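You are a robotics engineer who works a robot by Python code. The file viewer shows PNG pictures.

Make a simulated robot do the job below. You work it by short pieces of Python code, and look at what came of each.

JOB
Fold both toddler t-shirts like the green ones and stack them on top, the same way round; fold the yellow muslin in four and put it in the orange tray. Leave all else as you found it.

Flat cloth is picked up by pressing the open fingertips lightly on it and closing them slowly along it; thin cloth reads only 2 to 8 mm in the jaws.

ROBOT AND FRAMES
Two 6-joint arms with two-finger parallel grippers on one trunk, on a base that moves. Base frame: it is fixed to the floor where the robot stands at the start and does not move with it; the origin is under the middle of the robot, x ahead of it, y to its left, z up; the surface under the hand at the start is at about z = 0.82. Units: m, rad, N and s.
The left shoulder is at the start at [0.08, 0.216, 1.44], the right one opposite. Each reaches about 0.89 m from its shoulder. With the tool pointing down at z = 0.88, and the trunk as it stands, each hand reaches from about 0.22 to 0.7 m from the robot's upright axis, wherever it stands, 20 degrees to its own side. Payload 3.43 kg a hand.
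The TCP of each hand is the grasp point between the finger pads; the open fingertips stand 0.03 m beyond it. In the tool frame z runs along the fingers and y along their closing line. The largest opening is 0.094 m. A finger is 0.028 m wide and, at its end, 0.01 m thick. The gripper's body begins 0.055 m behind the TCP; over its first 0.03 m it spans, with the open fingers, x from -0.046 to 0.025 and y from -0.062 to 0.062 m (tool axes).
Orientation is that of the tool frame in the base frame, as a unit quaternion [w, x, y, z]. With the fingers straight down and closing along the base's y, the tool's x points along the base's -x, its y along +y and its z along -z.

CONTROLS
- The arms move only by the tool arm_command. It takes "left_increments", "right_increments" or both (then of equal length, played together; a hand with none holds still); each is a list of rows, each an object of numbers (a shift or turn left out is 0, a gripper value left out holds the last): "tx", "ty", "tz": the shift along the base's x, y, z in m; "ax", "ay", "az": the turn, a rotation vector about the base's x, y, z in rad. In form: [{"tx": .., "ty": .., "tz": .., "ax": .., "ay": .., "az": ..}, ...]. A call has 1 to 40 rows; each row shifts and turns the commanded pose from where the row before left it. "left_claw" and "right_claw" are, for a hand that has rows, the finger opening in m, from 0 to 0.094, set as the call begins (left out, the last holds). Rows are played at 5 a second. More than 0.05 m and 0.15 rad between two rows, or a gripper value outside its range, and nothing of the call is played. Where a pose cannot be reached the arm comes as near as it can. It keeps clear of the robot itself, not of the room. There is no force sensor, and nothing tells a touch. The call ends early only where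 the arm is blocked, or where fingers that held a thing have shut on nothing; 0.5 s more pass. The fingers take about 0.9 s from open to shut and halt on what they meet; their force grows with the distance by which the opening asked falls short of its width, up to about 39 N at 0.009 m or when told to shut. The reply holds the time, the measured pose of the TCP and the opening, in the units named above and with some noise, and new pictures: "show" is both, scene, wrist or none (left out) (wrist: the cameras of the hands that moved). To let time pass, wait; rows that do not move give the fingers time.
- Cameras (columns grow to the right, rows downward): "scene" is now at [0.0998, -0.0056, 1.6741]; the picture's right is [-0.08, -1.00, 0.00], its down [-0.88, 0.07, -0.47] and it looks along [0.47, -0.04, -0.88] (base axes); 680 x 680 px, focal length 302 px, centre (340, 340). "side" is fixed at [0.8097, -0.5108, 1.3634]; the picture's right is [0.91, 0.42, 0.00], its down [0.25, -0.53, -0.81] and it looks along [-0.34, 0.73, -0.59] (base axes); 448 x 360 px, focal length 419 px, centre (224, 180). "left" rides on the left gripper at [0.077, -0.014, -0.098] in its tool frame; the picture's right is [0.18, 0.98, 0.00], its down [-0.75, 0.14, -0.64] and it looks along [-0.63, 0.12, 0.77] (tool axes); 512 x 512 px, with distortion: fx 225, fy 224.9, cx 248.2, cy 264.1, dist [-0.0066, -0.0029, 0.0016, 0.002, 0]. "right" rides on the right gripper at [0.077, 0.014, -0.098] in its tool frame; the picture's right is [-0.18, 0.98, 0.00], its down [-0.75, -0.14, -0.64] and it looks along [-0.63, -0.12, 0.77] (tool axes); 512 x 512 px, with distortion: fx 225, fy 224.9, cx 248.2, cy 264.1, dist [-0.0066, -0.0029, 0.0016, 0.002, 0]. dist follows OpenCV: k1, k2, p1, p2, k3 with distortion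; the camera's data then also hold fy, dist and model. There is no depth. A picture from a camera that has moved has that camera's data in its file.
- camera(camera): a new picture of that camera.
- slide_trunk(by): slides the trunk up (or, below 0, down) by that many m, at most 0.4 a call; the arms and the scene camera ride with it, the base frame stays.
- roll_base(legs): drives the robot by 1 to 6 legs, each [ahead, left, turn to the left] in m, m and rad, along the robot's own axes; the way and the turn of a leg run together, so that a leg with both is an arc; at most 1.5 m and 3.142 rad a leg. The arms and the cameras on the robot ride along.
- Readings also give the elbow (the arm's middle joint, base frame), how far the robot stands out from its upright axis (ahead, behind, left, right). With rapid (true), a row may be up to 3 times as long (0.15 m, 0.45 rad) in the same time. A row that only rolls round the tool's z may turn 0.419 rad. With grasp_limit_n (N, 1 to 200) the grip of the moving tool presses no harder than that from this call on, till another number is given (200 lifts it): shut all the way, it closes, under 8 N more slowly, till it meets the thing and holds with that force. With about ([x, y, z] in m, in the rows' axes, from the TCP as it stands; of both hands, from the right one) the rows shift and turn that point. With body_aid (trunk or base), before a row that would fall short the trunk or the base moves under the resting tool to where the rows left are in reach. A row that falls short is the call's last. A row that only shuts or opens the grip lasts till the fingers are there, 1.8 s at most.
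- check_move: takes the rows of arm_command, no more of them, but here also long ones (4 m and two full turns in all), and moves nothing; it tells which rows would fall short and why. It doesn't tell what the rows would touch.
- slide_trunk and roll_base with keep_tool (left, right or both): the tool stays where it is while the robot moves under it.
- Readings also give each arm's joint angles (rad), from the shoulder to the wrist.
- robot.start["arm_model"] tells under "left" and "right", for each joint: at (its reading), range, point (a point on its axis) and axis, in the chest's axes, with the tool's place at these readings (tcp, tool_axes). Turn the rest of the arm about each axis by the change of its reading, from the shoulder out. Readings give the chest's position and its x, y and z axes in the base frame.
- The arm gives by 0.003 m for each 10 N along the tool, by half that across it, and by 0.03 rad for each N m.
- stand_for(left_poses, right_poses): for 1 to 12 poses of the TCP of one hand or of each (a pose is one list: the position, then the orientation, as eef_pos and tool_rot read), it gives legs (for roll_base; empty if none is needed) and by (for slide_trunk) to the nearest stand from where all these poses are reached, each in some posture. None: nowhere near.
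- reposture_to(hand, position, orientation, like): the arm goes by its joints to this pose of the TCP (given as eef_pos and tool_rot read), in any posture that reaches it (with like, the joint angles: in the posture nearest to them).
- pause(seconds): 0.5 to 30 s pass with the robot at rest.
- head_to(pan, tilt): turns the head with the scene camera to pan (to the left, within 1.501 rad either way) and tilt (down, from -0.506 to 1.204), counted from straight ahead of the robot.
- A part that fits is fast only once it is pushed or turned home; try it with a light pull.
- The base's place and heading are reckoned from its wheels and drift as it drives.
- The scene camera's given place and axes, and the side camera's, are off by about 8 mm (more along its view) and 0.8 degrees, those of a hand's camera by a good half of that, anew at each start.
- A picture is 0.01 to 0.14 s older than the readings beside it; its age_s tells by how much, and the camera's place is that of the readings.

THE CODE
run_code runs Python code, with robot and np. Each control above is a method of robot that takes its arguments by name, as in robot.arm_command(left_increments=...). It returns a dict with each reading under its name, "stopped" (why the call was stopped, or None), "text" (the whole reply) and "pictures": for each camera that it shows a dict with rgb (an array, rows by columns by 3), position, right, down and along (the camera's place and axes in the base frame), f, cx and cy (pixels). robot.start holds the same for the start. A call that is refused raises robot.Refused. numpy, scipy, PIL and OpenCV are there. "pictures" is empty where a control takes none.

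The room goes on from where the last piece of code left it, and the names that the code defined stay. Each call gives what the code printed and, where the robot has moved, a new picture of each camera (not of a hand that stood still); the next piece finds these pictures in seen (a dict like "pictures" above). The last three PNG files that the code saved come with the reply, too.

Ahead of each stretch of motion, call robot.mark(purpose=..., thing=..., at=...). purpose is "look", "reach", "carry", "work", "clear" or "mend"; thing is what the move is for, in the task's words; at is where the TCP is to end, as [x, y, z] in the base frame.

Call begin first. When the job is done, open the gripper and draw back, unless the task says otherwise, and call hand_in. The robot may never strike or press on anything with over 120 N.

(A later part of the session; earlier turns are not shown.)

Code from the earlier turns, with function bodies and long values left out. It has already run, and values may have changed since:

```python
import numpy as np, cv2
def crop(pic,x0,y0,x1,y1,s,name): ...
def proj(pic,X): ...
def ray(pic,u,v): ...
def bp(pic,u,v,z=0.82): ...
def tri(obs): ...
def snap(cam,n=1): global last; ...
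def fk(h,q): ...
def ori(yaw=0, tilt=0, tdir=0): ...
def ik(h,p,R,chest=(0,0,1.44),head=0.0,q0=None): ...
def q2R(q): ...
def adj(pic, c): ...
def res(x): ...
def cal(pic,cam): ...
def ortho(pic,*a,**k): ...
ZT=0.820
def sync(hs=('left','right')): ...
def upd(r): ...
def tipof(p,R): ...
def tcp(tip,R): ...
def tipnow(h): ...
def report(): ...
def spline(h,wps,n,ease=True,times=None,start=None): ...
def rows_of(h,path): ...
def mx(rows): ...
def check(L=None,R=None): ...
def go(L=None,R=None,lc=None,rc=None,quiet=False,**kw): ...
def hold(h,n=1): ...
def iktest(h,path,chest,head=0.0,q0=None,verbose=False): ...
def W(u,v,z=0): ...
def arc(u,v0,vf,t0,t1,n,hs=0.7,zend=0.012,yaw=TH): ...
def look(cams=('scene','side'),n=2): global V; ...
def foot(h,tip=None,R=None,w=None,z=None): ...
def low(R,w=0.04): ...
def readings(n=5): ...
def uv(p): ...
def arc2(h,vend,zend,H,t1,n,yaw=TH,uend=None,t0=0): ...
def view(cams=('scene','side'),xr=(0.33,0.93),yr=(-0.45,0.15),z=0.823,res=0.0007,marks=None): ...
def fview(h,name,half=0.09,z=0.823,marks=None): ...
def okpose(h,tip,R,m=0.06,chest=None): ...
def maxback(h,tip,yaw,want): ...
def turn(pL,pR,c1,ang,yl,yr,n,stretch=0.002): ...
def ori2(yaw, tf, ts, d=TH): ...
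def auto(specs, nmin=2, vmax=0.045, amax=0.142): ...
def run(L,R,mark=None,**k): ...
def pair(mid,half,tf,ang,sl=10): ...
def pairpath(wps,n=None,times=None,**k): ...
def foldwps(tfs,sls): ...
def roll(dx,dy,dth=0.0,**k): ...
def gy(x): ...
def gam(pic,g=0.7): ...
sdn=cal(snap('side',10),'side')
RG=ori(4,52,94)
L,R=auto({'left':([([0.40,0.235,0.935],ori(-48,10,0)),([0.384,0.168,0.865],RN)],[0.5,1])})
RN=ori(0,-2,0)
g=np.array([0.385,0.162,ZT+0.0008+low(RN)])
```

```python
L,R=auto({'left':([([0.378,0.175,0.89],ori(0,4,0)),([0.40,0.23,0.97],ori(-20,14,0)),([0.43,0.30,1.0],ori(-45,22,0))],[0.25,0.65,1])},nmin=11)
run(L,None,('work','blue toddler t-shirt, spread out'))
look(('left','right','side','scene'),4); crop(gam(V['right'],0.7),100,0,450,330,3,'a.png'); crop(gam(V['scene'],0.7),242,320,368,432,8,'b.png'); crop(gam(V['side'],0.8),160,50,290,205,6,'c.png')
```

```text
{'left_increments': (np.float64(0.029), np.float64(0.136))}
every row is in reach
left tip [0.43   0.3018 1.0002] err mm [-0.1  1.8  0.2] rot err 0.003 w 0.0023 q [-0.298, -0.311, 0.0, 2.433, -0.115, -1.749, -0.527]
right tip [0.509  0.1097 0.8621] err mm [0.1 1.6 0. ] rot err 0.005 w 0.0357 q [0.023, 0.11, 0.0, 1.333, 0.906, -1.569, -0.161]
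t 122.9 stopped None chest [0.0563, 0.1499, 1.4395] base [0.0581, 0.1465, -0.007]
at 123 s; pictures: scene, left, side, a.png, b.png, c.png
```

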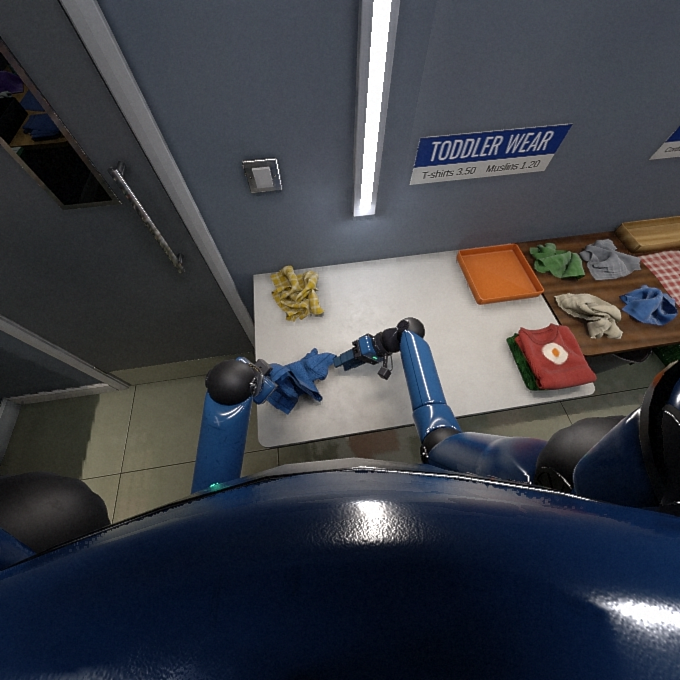

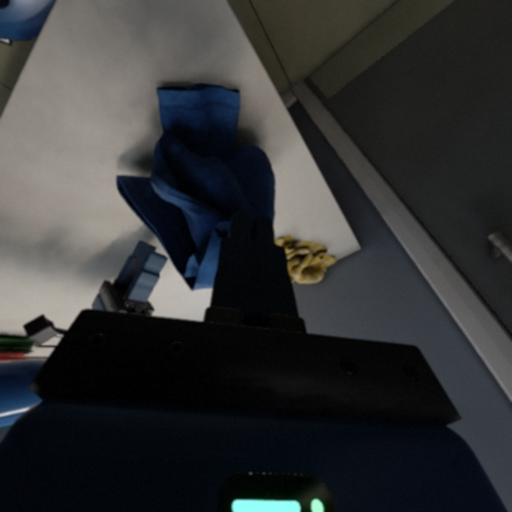

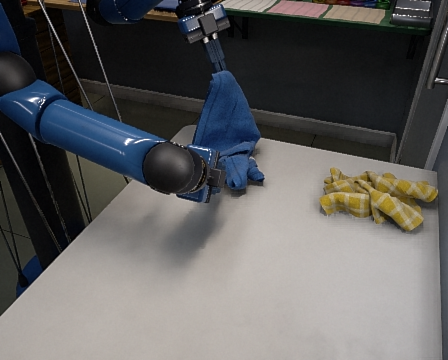

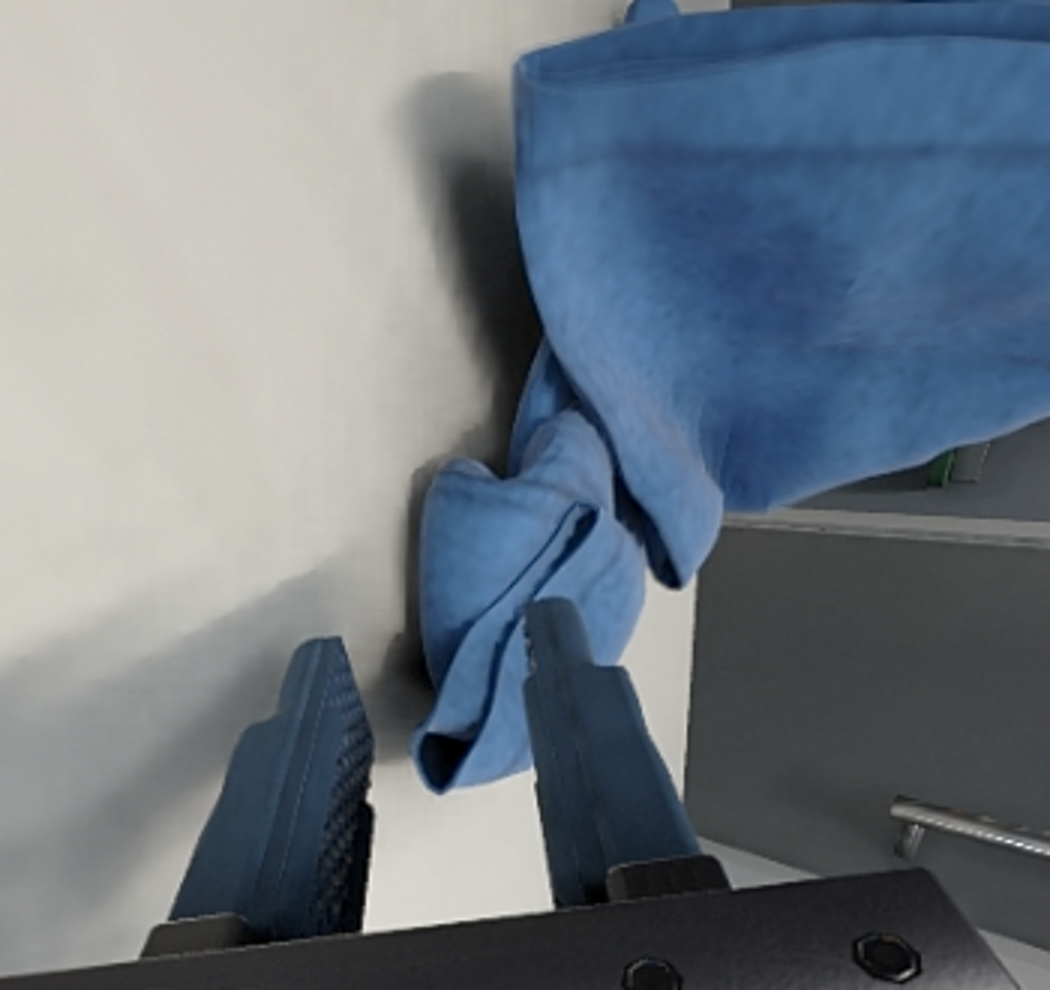

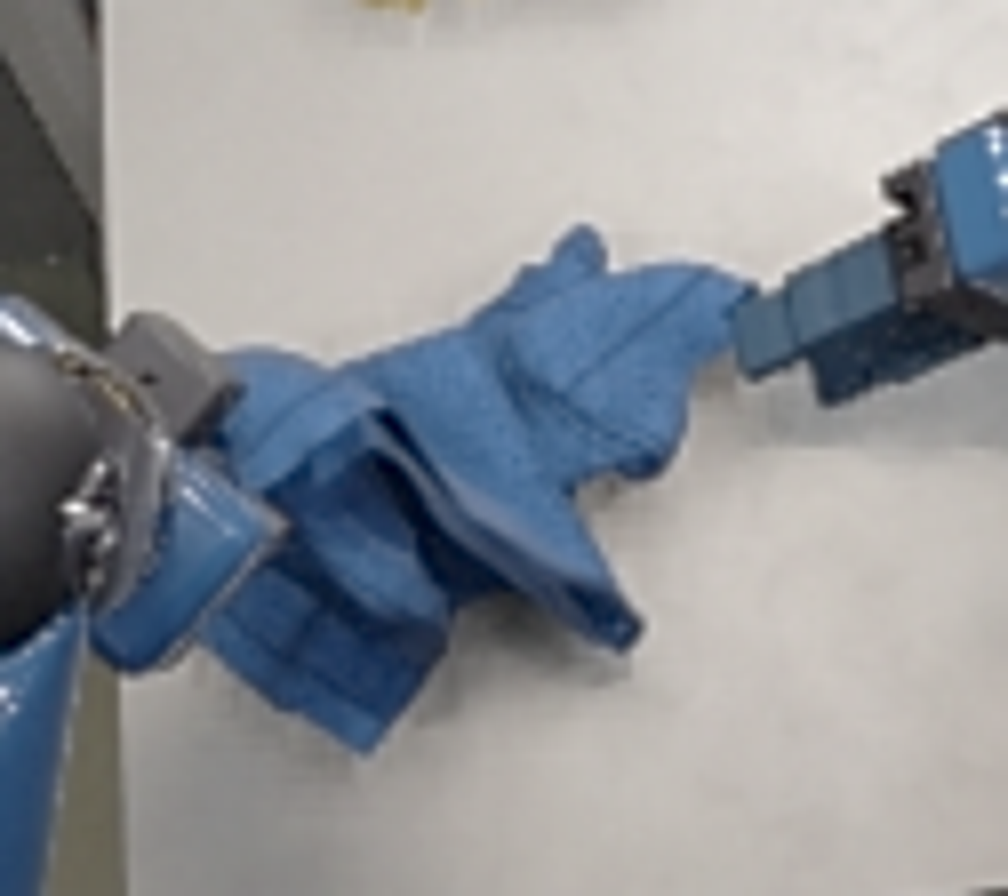

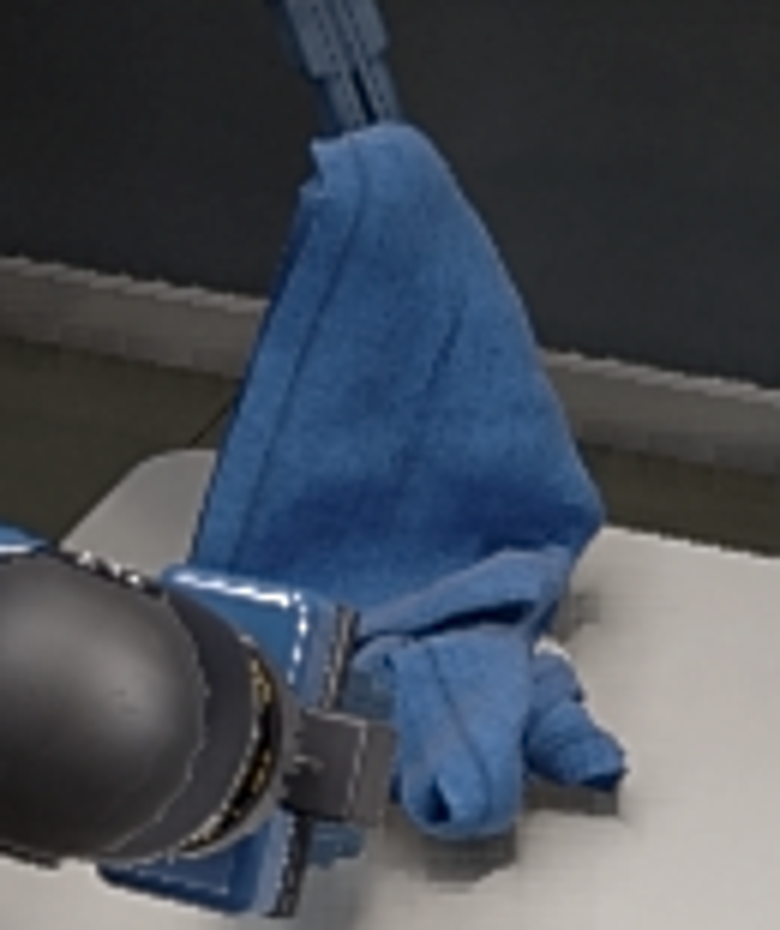

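```python
crop(gam(V['left'],0.5),100,130,290,310,6,'a.png')
C=tri([(V['right'],273.3,20),(V['scene'],321,400.6),(V['left'],119,178)]); print(C)
def epi(picA,u,v,picB,zs):
    return [(z,proj(picB,bp(picA,u,v,z))[0].round(1)) for z in zs]
print('hem pt',epi(V['scene'],242+545/8,320+585/8,V['right'],[0.84,0.86,0.88,0.90]),epi(V['scene'],242+545/8,320+585/8,V['left'],[0.84,0.86,0.88,0.90]))
print('seam pt',epi(V['scene'],242+570/8,320+495/8,V['right'],[0.825,0.835,0.845,0.86]))
print([bp(V['scene'],242+545/8,320+585/8,z).round(3) for z in (0.86,0.88)],[bp(V['scene'],242+570/8,320+495/8,z).round(3) for z in (0.835,0.845)])
```

```text
(array([0.41001603, 0.173059  , 0.84702499]), [0.001504913610361086, 0.00251219960832068, 0.002312166576165401])
hem pt [(0.84, array([287. ,  79.9])), (0.86, array([311.5,  62.2])), (0.88, array([341.8,  40.6])), (0.9, array([379.7,  13.8]))] [(0.84, array([153.6, 176.7])), (0.86, array([147.8, 184.6])), (0.88, array([141.2, 193.4])), (0.9, array([133.7, 203.5]))]
seam pt [(0.825, array([267.4, 141.7])), (0.835, array([276.7, 136.5])), (0.845, array([286.8, 130.8])), (0.86, array([303.9, 121.2]))]
[array([0.431, 0.199, 0.86 ]), array([0.424, 0.198, 0.88 ])] [array([0.473, 0.19 , 0.835]), array([0.469, 0.19 , 0.845])]
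at 123 s; pictures: a.png
```

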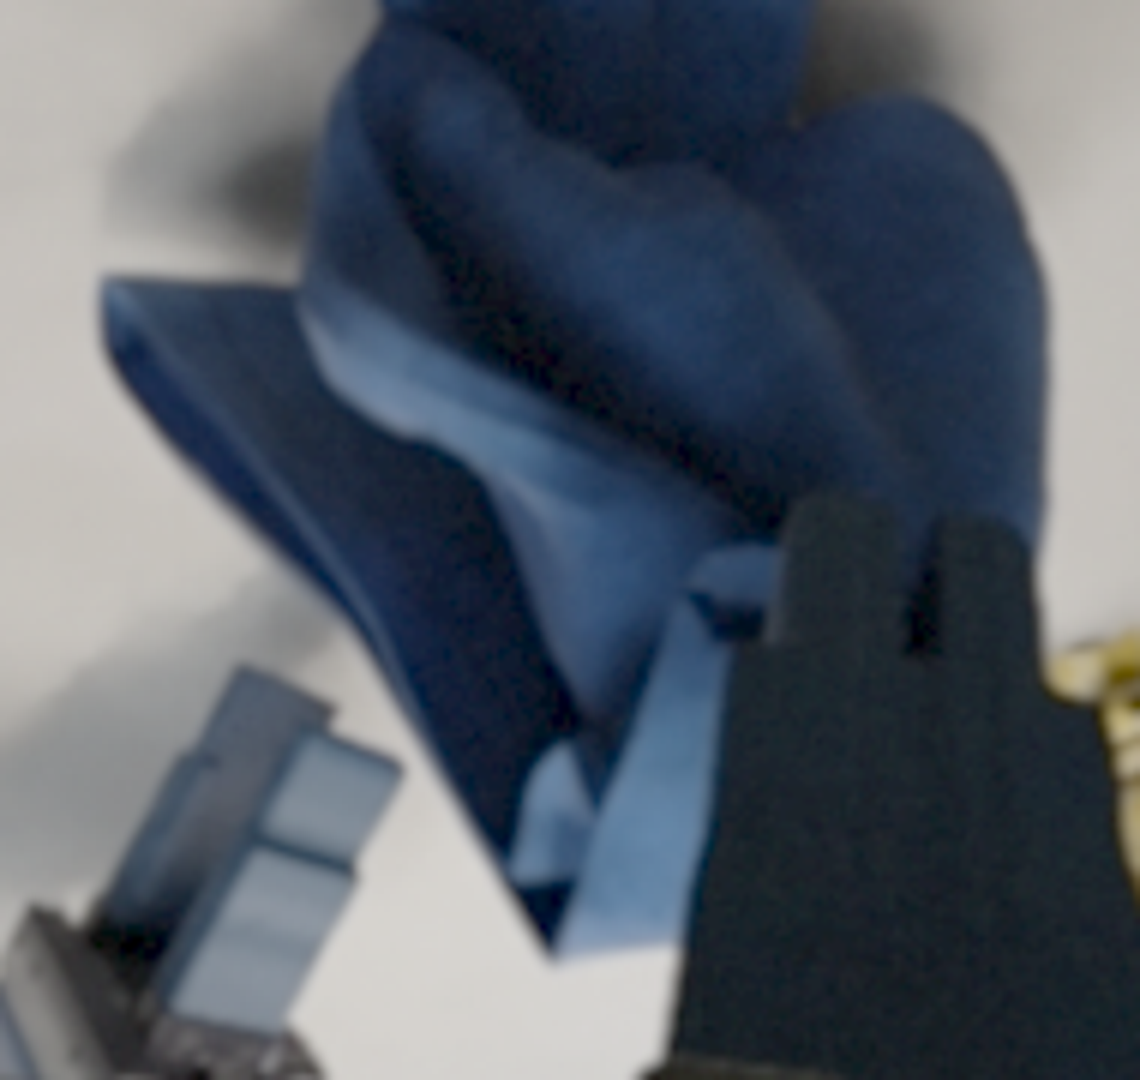

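```python
RF=ori(33,40,33); tipF=np.array([0.436,0.188,0.847])
L,R=auto({'right':([([0.44,0.115,0.89],ori(22,42,55)),(tipF-0.062*RF[:,2],RF)],[0.55,1])},nmin=7)
check(None,R+spline('right',[(tipF,RF)],3,start=R[-1]))
run(None,R,('reach','blue toddler t-shirt, other hem corner'),rc=0.044)
look(('right','left'),4); im=gam(V['right'],0.7)
for p in foot('right',tipF,RF): cv2.circle(im['rgb'],tuple(int(round(x)) for x in proj(im,p)[0]),1,(255,255,0),-1)
crop(im,100,60,420,330,3.5,'a.png')
```

```text
{'right_increments': (np.float64(0.025), np.float64(0.138))}
every row is in reach
{'right_increments': (np.float64(0.016), np.float64(0.138))}
every row is in reach
left tip [0.4302 0.3012 0.9997] err mm [ 0.1  1.2 -0.3] rot err 0.002 w 0.0023 q [-0.302, -0.311, 0.0, 2.431, -0.117, -1.751, -0.522]
right tip [0.403  0.1675 0.8943] err mm [ 0.4  1.2 -0.2] rot err 0.002 w 0.0437 q [-0.82, -0.417, 0.0, 2.046, -0.187, -0.953, 0.297]
t 126.8 stopped None chest [0.0563, 0.1501, 1.4395] base [0.0581, 0.1465, -0.007]
at 127 s; pictures: scene, right, side, a.png
```

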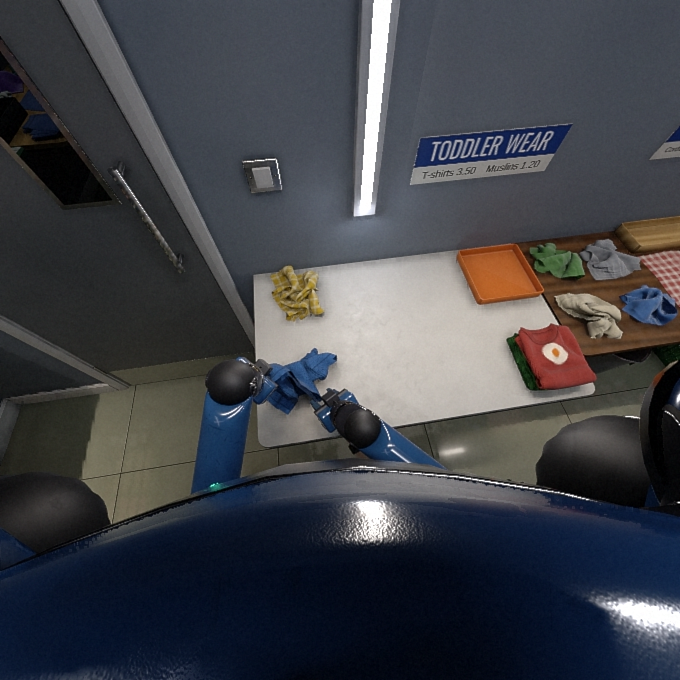

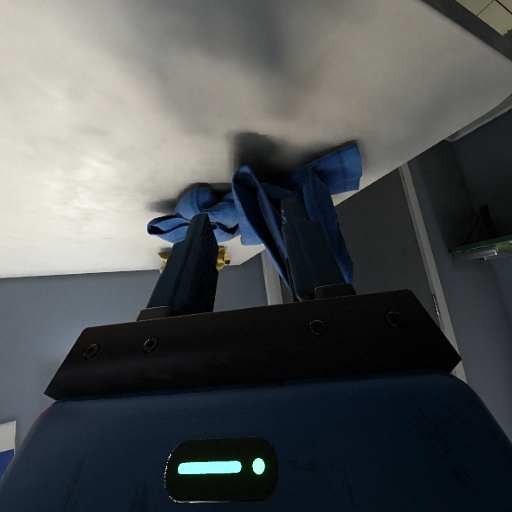

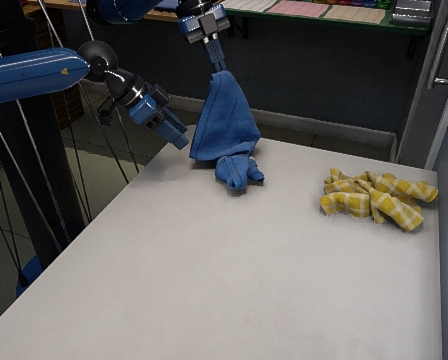

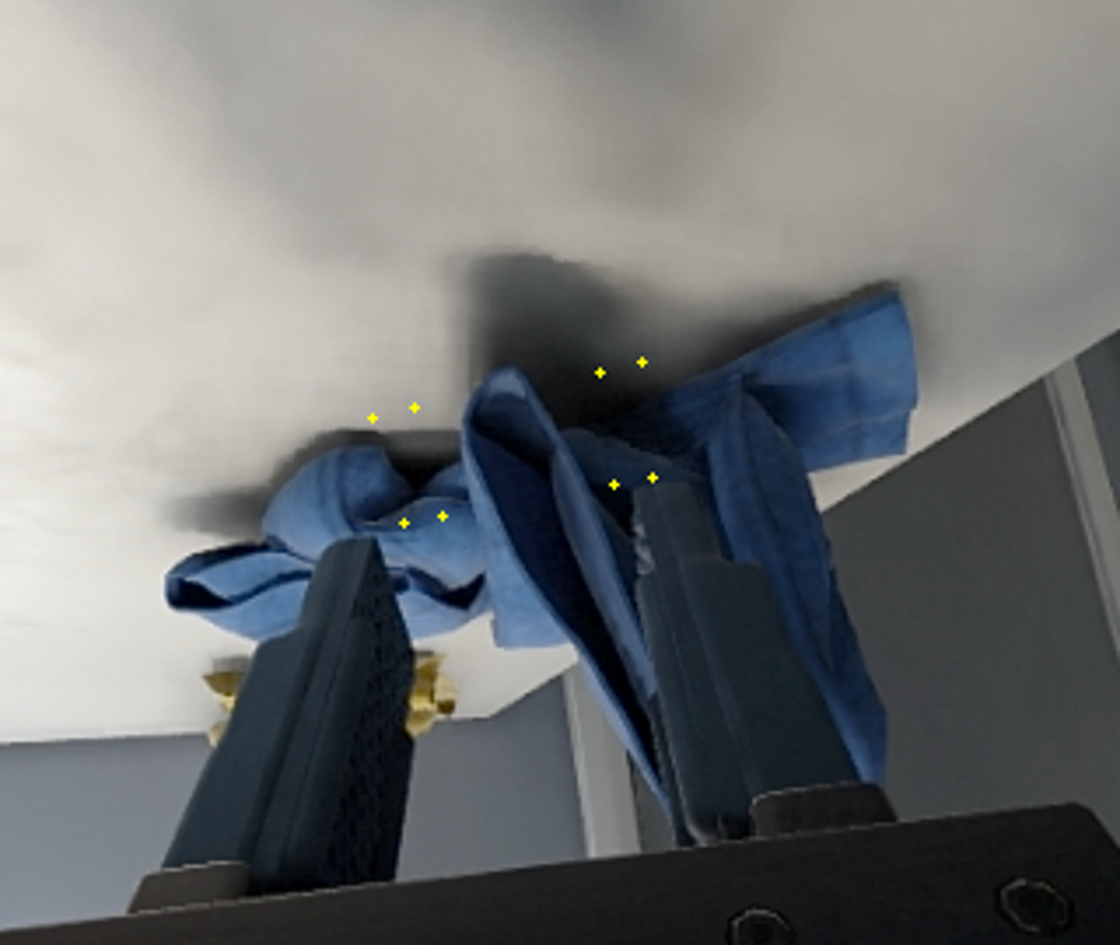

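```python
yv=RF[:,1]; print(yv)
R=spline('right',[(tipF-0.04*RF[:,2]+0.008*yv+[0,0,-0.004],RF),(tipF+0.004*yv+[0,0,-0.001],RF)],5)
go(None,R,rc=0.048,quiet=True)
look(('right',),3); crop(gam(V['right'],0.7),100,60,420,330,3.5,'a.png')
```

```text
[-5.44639035e-01  8.38670568e-01  7.85036613e-17]
at 128 s; pictures: scene, right, side, a.png
```

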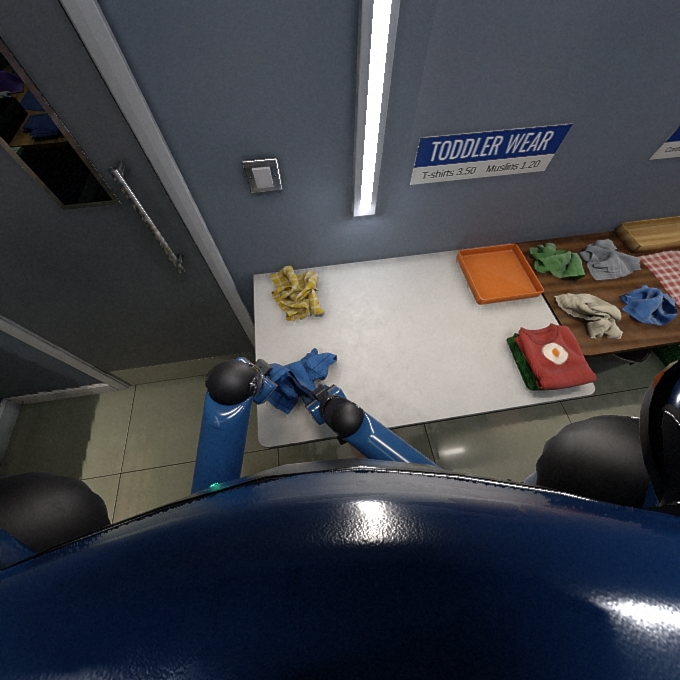

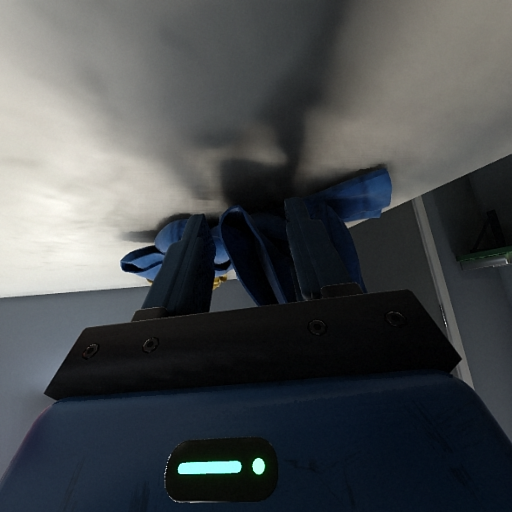

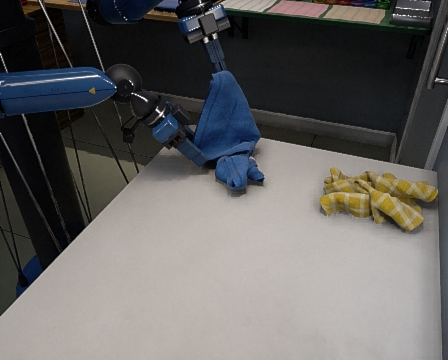

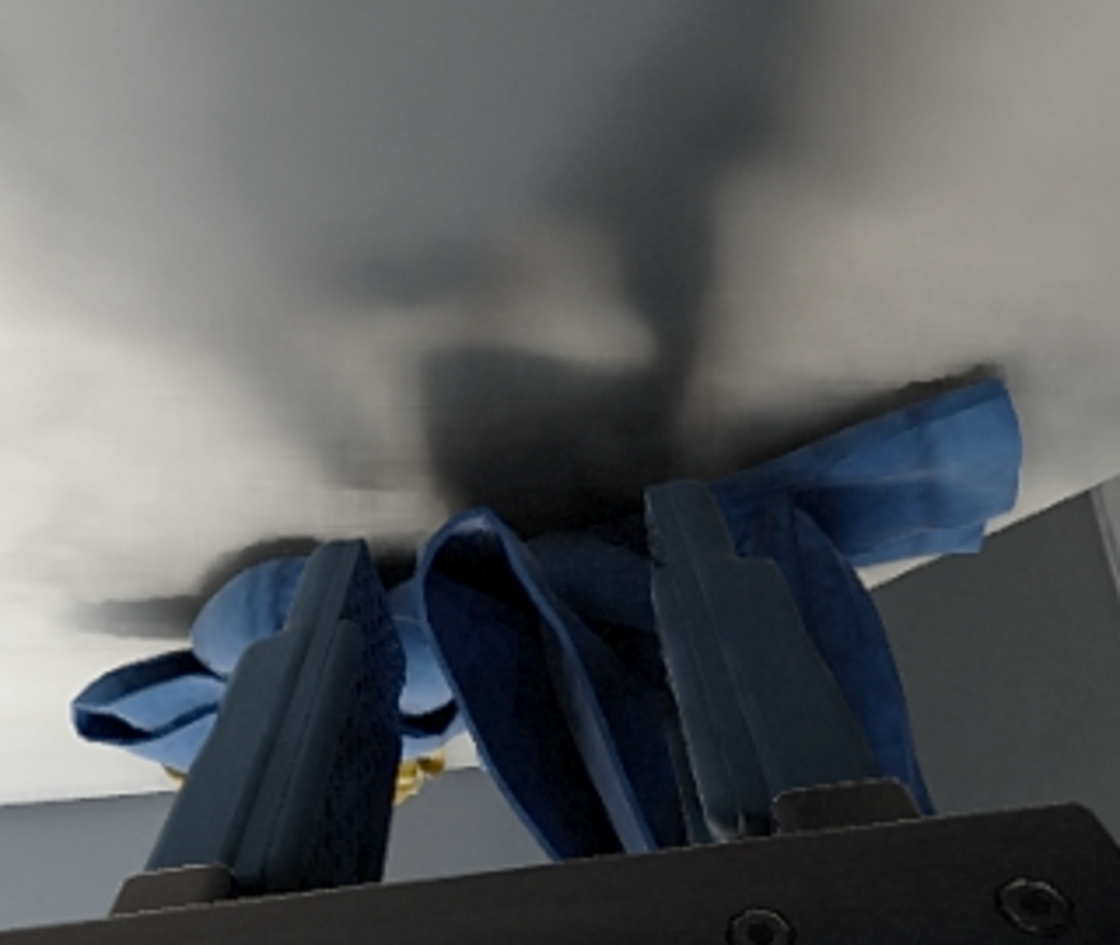

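```python
go(None,hold('right',3),rc=0.0)
def hp(mid,half,tf,ang=0,yl=-15,yr=90,sl=0):
    b=np.array([-np.sin(np.radians(ang)),np.cos(np.radians(ang)),0]); mid=np.array(mid,float)
    return (mid+half*b,ori2(ang+yl,tf,0,ang)),(mid-half*b,ori2(ang+yr,tf,sl,ang))
e=hp([0.56,0.146,1.10],0.108,42)
L,R=auto({'left':([([0.46,0.285,1.02],ori2(-35,27,0,0)),e[0]],[0.45,1]),'right':([([0.45,0.12,0.92],ori(55,38,22)),e[1]],[0.45,1])},nmin=13)
print([round(np.linalg.norm(a[0]-b[0]),3) for a,b in zip(L,R)])
run(L,R,('work','blue toddler t-shirt, spread out'))
look(('left','right','side','scene'),3); crop(gam(V['side'],0.8),150,0,350,220,5,'c.png')
```

```text
left tip [0.4301 0.3012 0.9997] err mm [ 0.   1.2 -0.3] rot err 0.002 w 0.0023 q [-0.302, -0.311, 0.0, 2.431, -0.117, -1.751, -0.522]
right tip [0.434  0.1927 0.846 ] err mm [0.3 1.2 0. ] rot err 0.004 w 0.0068 q [-0.798, -0.291, 0.0, 1.803, -0.185, -0.834, 0.295]
t 130.4 stopped None chest [0.0562, 0.15, 1.4395] base [0.0581, 0.1465, -0.007]
[np.float64(0.189), np.float64(0.189), np.float64(0.19), np.float64(0.19), np.float64(0.192), np.float64(0.193), np.float64(0.195), np.float64(0.198), np.float64(0.201), np.float64(0.205), np.float64(0.209), np.float64(0.213), np.float64(0.216)]
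{'left_increments': (np.float64(0.021), np.float64(0.076)), 'right_increments': (np.float64(0.036), np.float64(0.13))}
every row is in reach
left tip [0.5599 0.2553 1.0997] err mm [-0.2  1.2 -0.4] rot err 0.006 w 0.0023 q [-0.391, -0.003, 0.0, 2.354, -0.264, -1.651, 0.016]
right tip [0.5594 0.0389 1.1006] err mm [-0.5  0.9  0.6] rot err 0.008 w 0.0065 q [-0.377, 0.0, 0.0, 2.358, -0.246, -1.662, -1.304]
t 133.6 stopped None chest [0.0559, 0.1499, 1.4395] base [0.0581, 0.1465, -0.007]
at 134 s; pictures: scene, right, left, side, c.png
```

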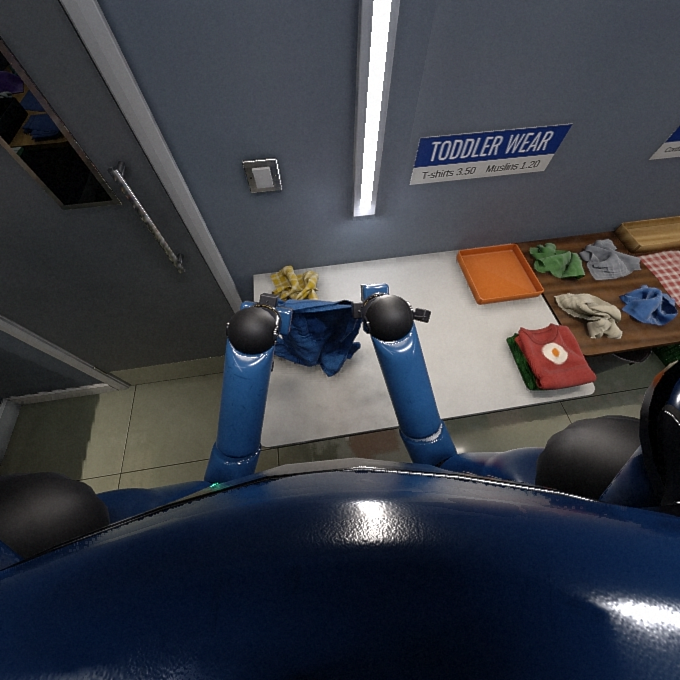

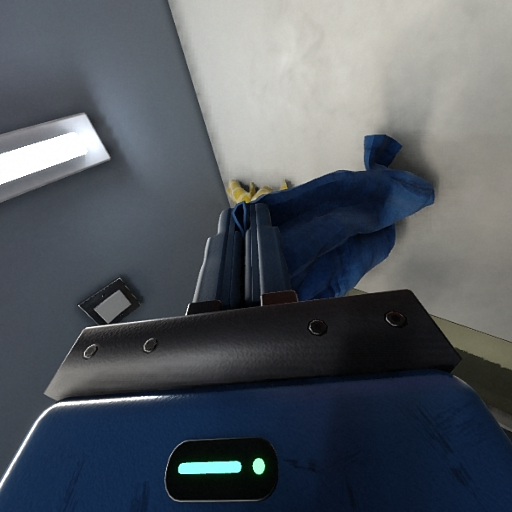

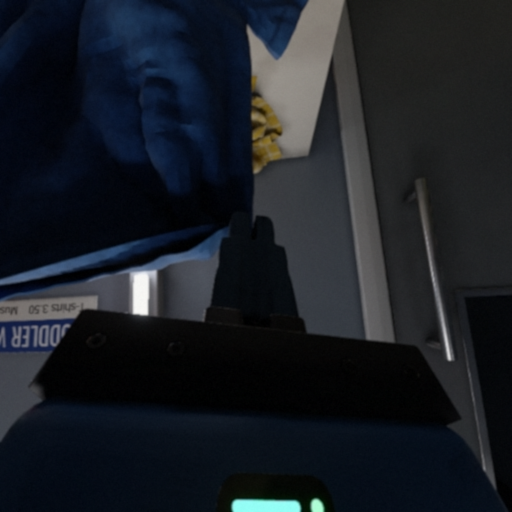

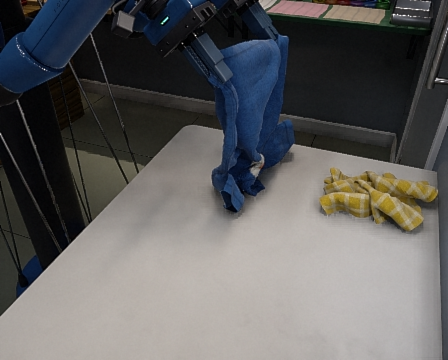

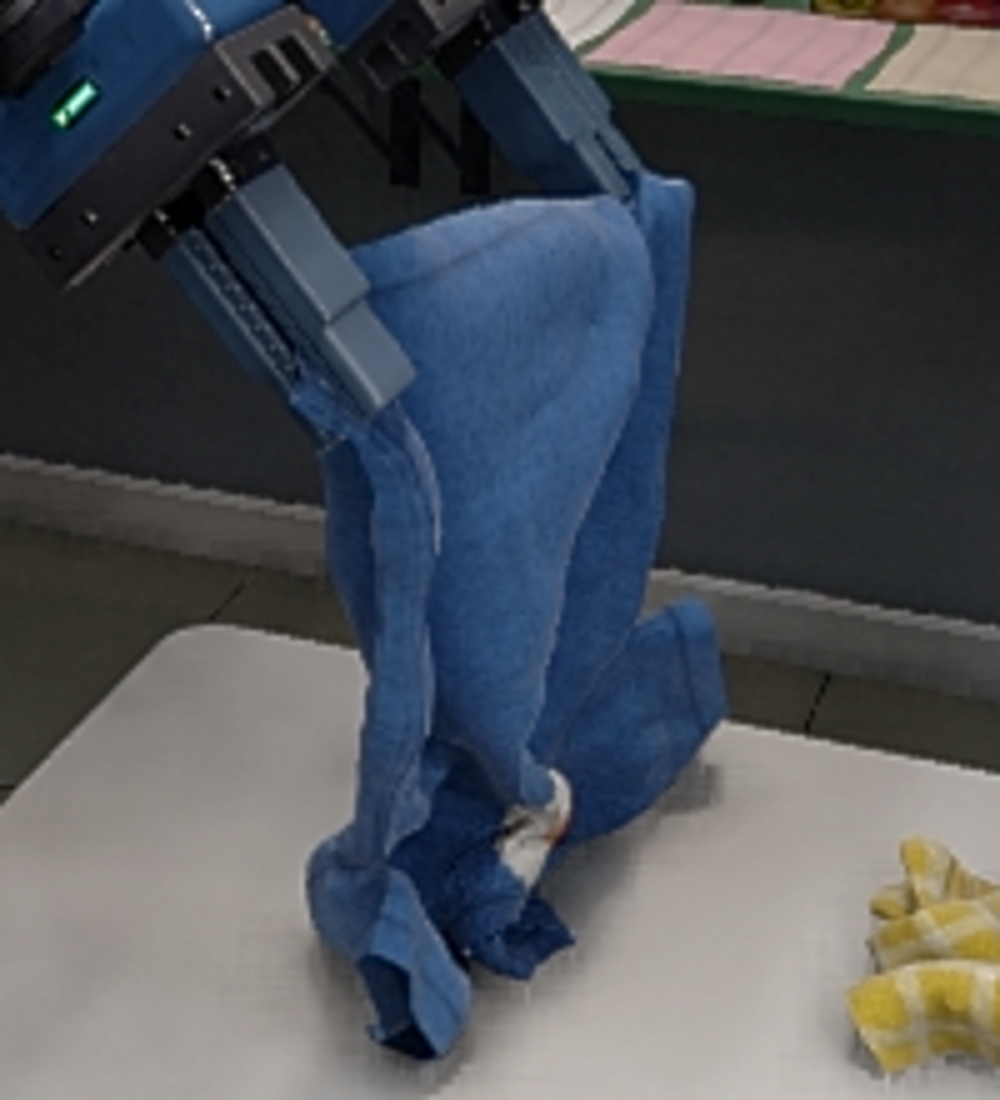

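```python
for cz in (1.44,1.50):
  for rx in (0.48,0.52,0.56,0.6):
    out=[]
    for tf in (50,60,70,80):
        e=hp([rx,0,1.26],0.12,tf)
        a=iktest('left',[e[0]],(0,0,cz)); b=iktest('right',[e[1]],(0,0,cz))
        out.append((tf,float(max(a[0],b[0])),float(min(a[1].min(),b[1].min()))))
    print(cz,rx,out)
ortho(gam(V['side'],0.5),'a.png',xr=(-1.4,0.4),yr=(-1.0,1.4),z=0.0,res=0.003,grid=0.2)
```

```text
1.44 0.48 [(50, 0.0255, 0.0), (60, 0.0352, 0.0), (70, 0.0363, 0.0), (80, 0.0239, 0.0)]
1.44 0.52 [(50, 0.0023, 0.0), (60, 0.0042, 0.0), (70, 0.0076, 0.0), (80, 0.0, 0.0)]
1.44 0.56 [(50, 0.0, 0.05), (60, 0.0, 0.1), (70, 0.0, 0.09), (80, 0.0, 0.11)]
1.44 0.6 [(50, 0.0, 0.13), (60, 0.0, 0.23), (70, 0.0, 0.2), (80, 0.0, 0.22)]
1.5 0.48 [(50, 0.0102, 0.0), (60, 0.0155, 0.0), (70, 0.0079, 0.0), (80, 0.0, 0.03)]
1.5 0.52 [(50, 0.0, 0.08), (60, 0.0, 0.05), (70, 0.0, 0.07), (80, 0.0, 0.12)]
1.5 0.56 [(50, 0.0, 0.2), (60, 0.0, 0.16), (70, 0.0, 0.17), (80, 0.0, 0.22)]
1.5 0.6 [(50, 0.0, 0.31), (60, 0.0, 0.28), (70, 0.0, 0.28), (80, 0.0, 0.32)]
at 134 s; pictures: a.png
```

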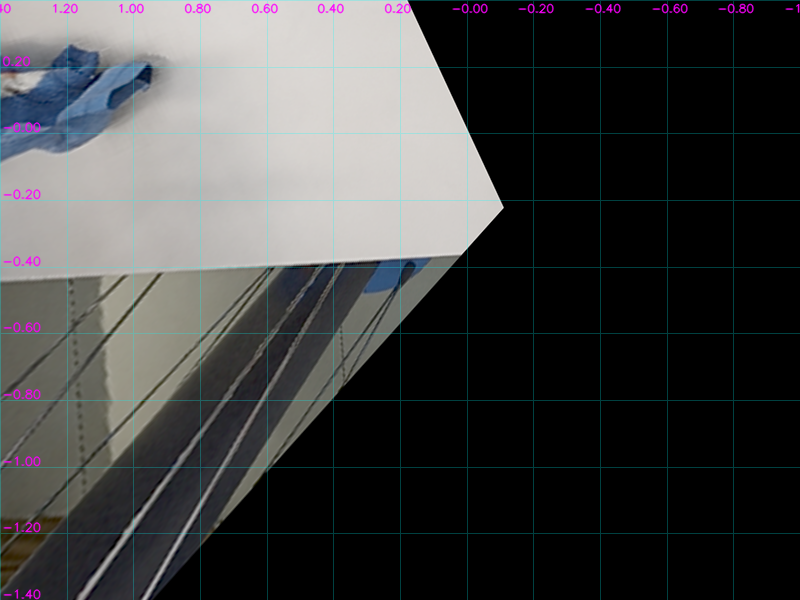

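```python
e=hp([0.625,0.146,1.275],0.119,65)
L,R=auto({'left':([e[0]],None),'right':([e[1]],None)},nmin=9)
run(L,R)
look(('left','right','side','scene'),3); crop(gam(V['side'],0.8),150,0,350,220,5,'c.png'); crop(gam(V['scene'],0.6),230,220,420,380,5,'a.png')
```

```text
{'left_increments': (np.float64(0.024), np.float64(0.056)), 'right_increments': (np.float64(0.024), np.float64(0.056))}
every row is in reach
left tip [0.6253 0.2661 1.275 ] err mm [0.3 1.1 0. ] rot err 0.002 w 0.0023 q [-0.342, 0.262, 0.0, 2.461, -0.311, -1.609, -0.126]
right tip [0.6255 0.0287 1.2752] err mm [0.5 1.7 0.2] rot err 0.002 w 0.0065 q [-0.332, 0.265, 0.0, 2.461, -0.295, -1.613, -1.438]
t 136.8 stopped None chest [0.0564, 0.15, 1.4395] base [0.0581, 0.1465, -0.007]
at 137 s; pictures: scene, right, left, side, c.png, a.png
```

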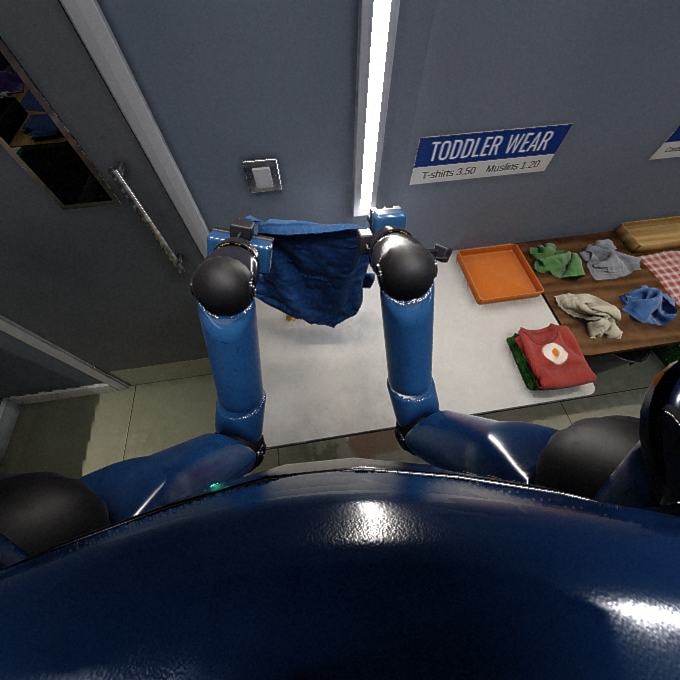

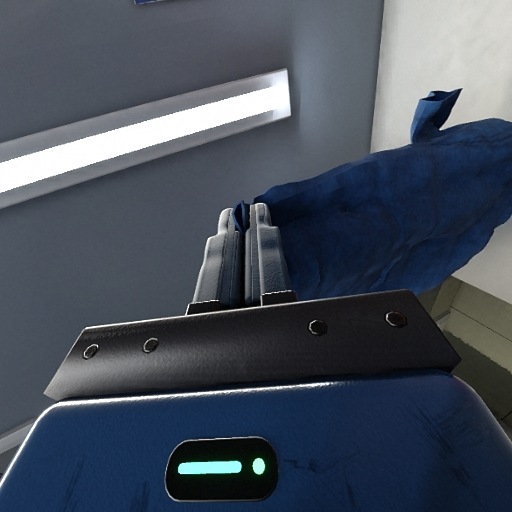

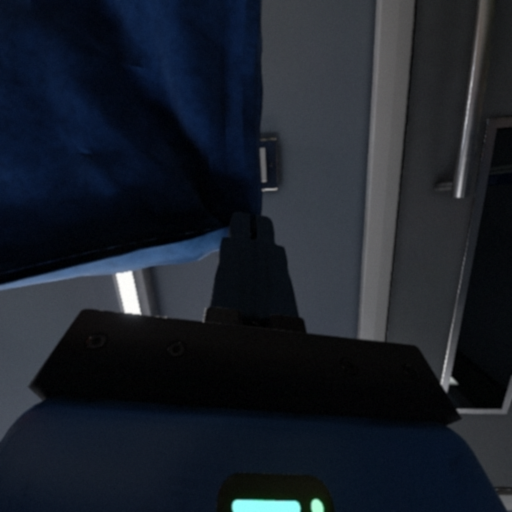

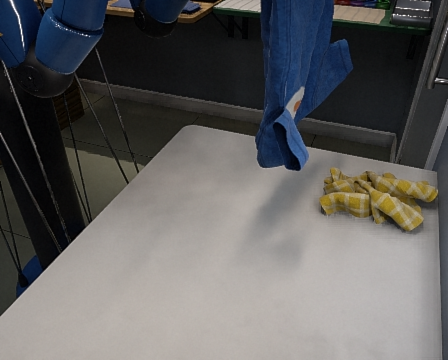

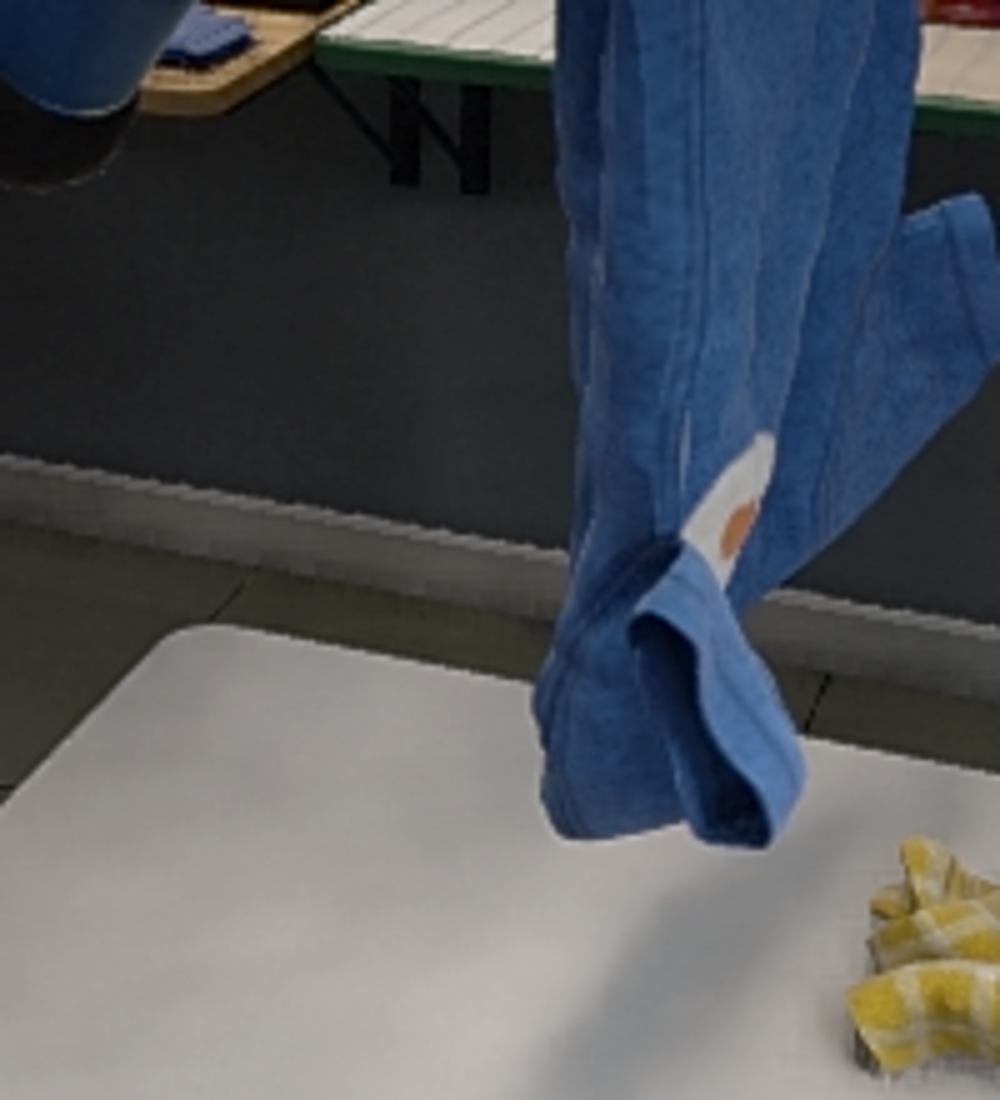

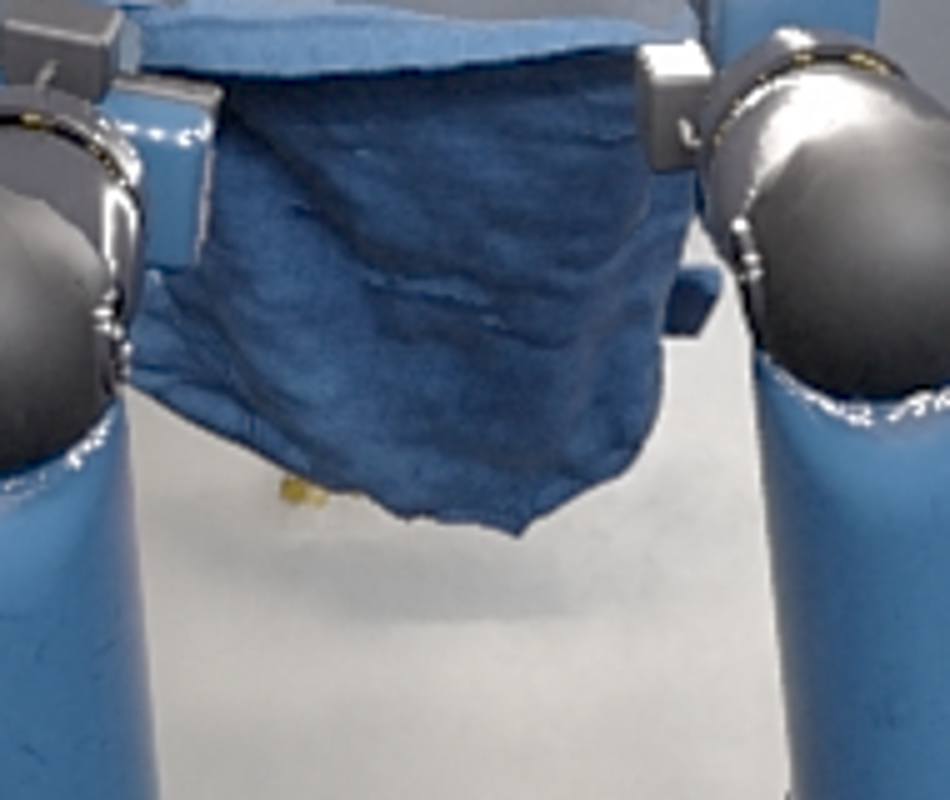

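```python
robot.mark(purpose='carry',thing='blue toddler t-shirt to the free part of the table',at=[0.31,-0.14,1.29])
roll(-0.29,-0.29)
look(('left','right','side','scene'),3); crop(gam(V['side'],0.8),0,0,260,300,3.6,'c.png')
```

```text
left tip [ 0.3391 -0.0169  1.2754] err mm [0. 0. 0.] rot err 0.0 w 0.0023 q [-0.342, 0.262, 0.0, 2.461, -0.311, -1.609, -0.126]
right tip [ 0.3403 -0.254   1.2753] err mm [0. 0. 0.] rot err 0.0 w 0.0065 q [-0.332, 0.265, 0.0, 2.461, -0.295, -1.613, -1.438]
t 140.6 stopped None chest [-0.2293, -0.1354, 1.4395] base [-0.2293, -0.1296, 0.001]
at 141 s; pictures: scene, right, left, side, c.png
```

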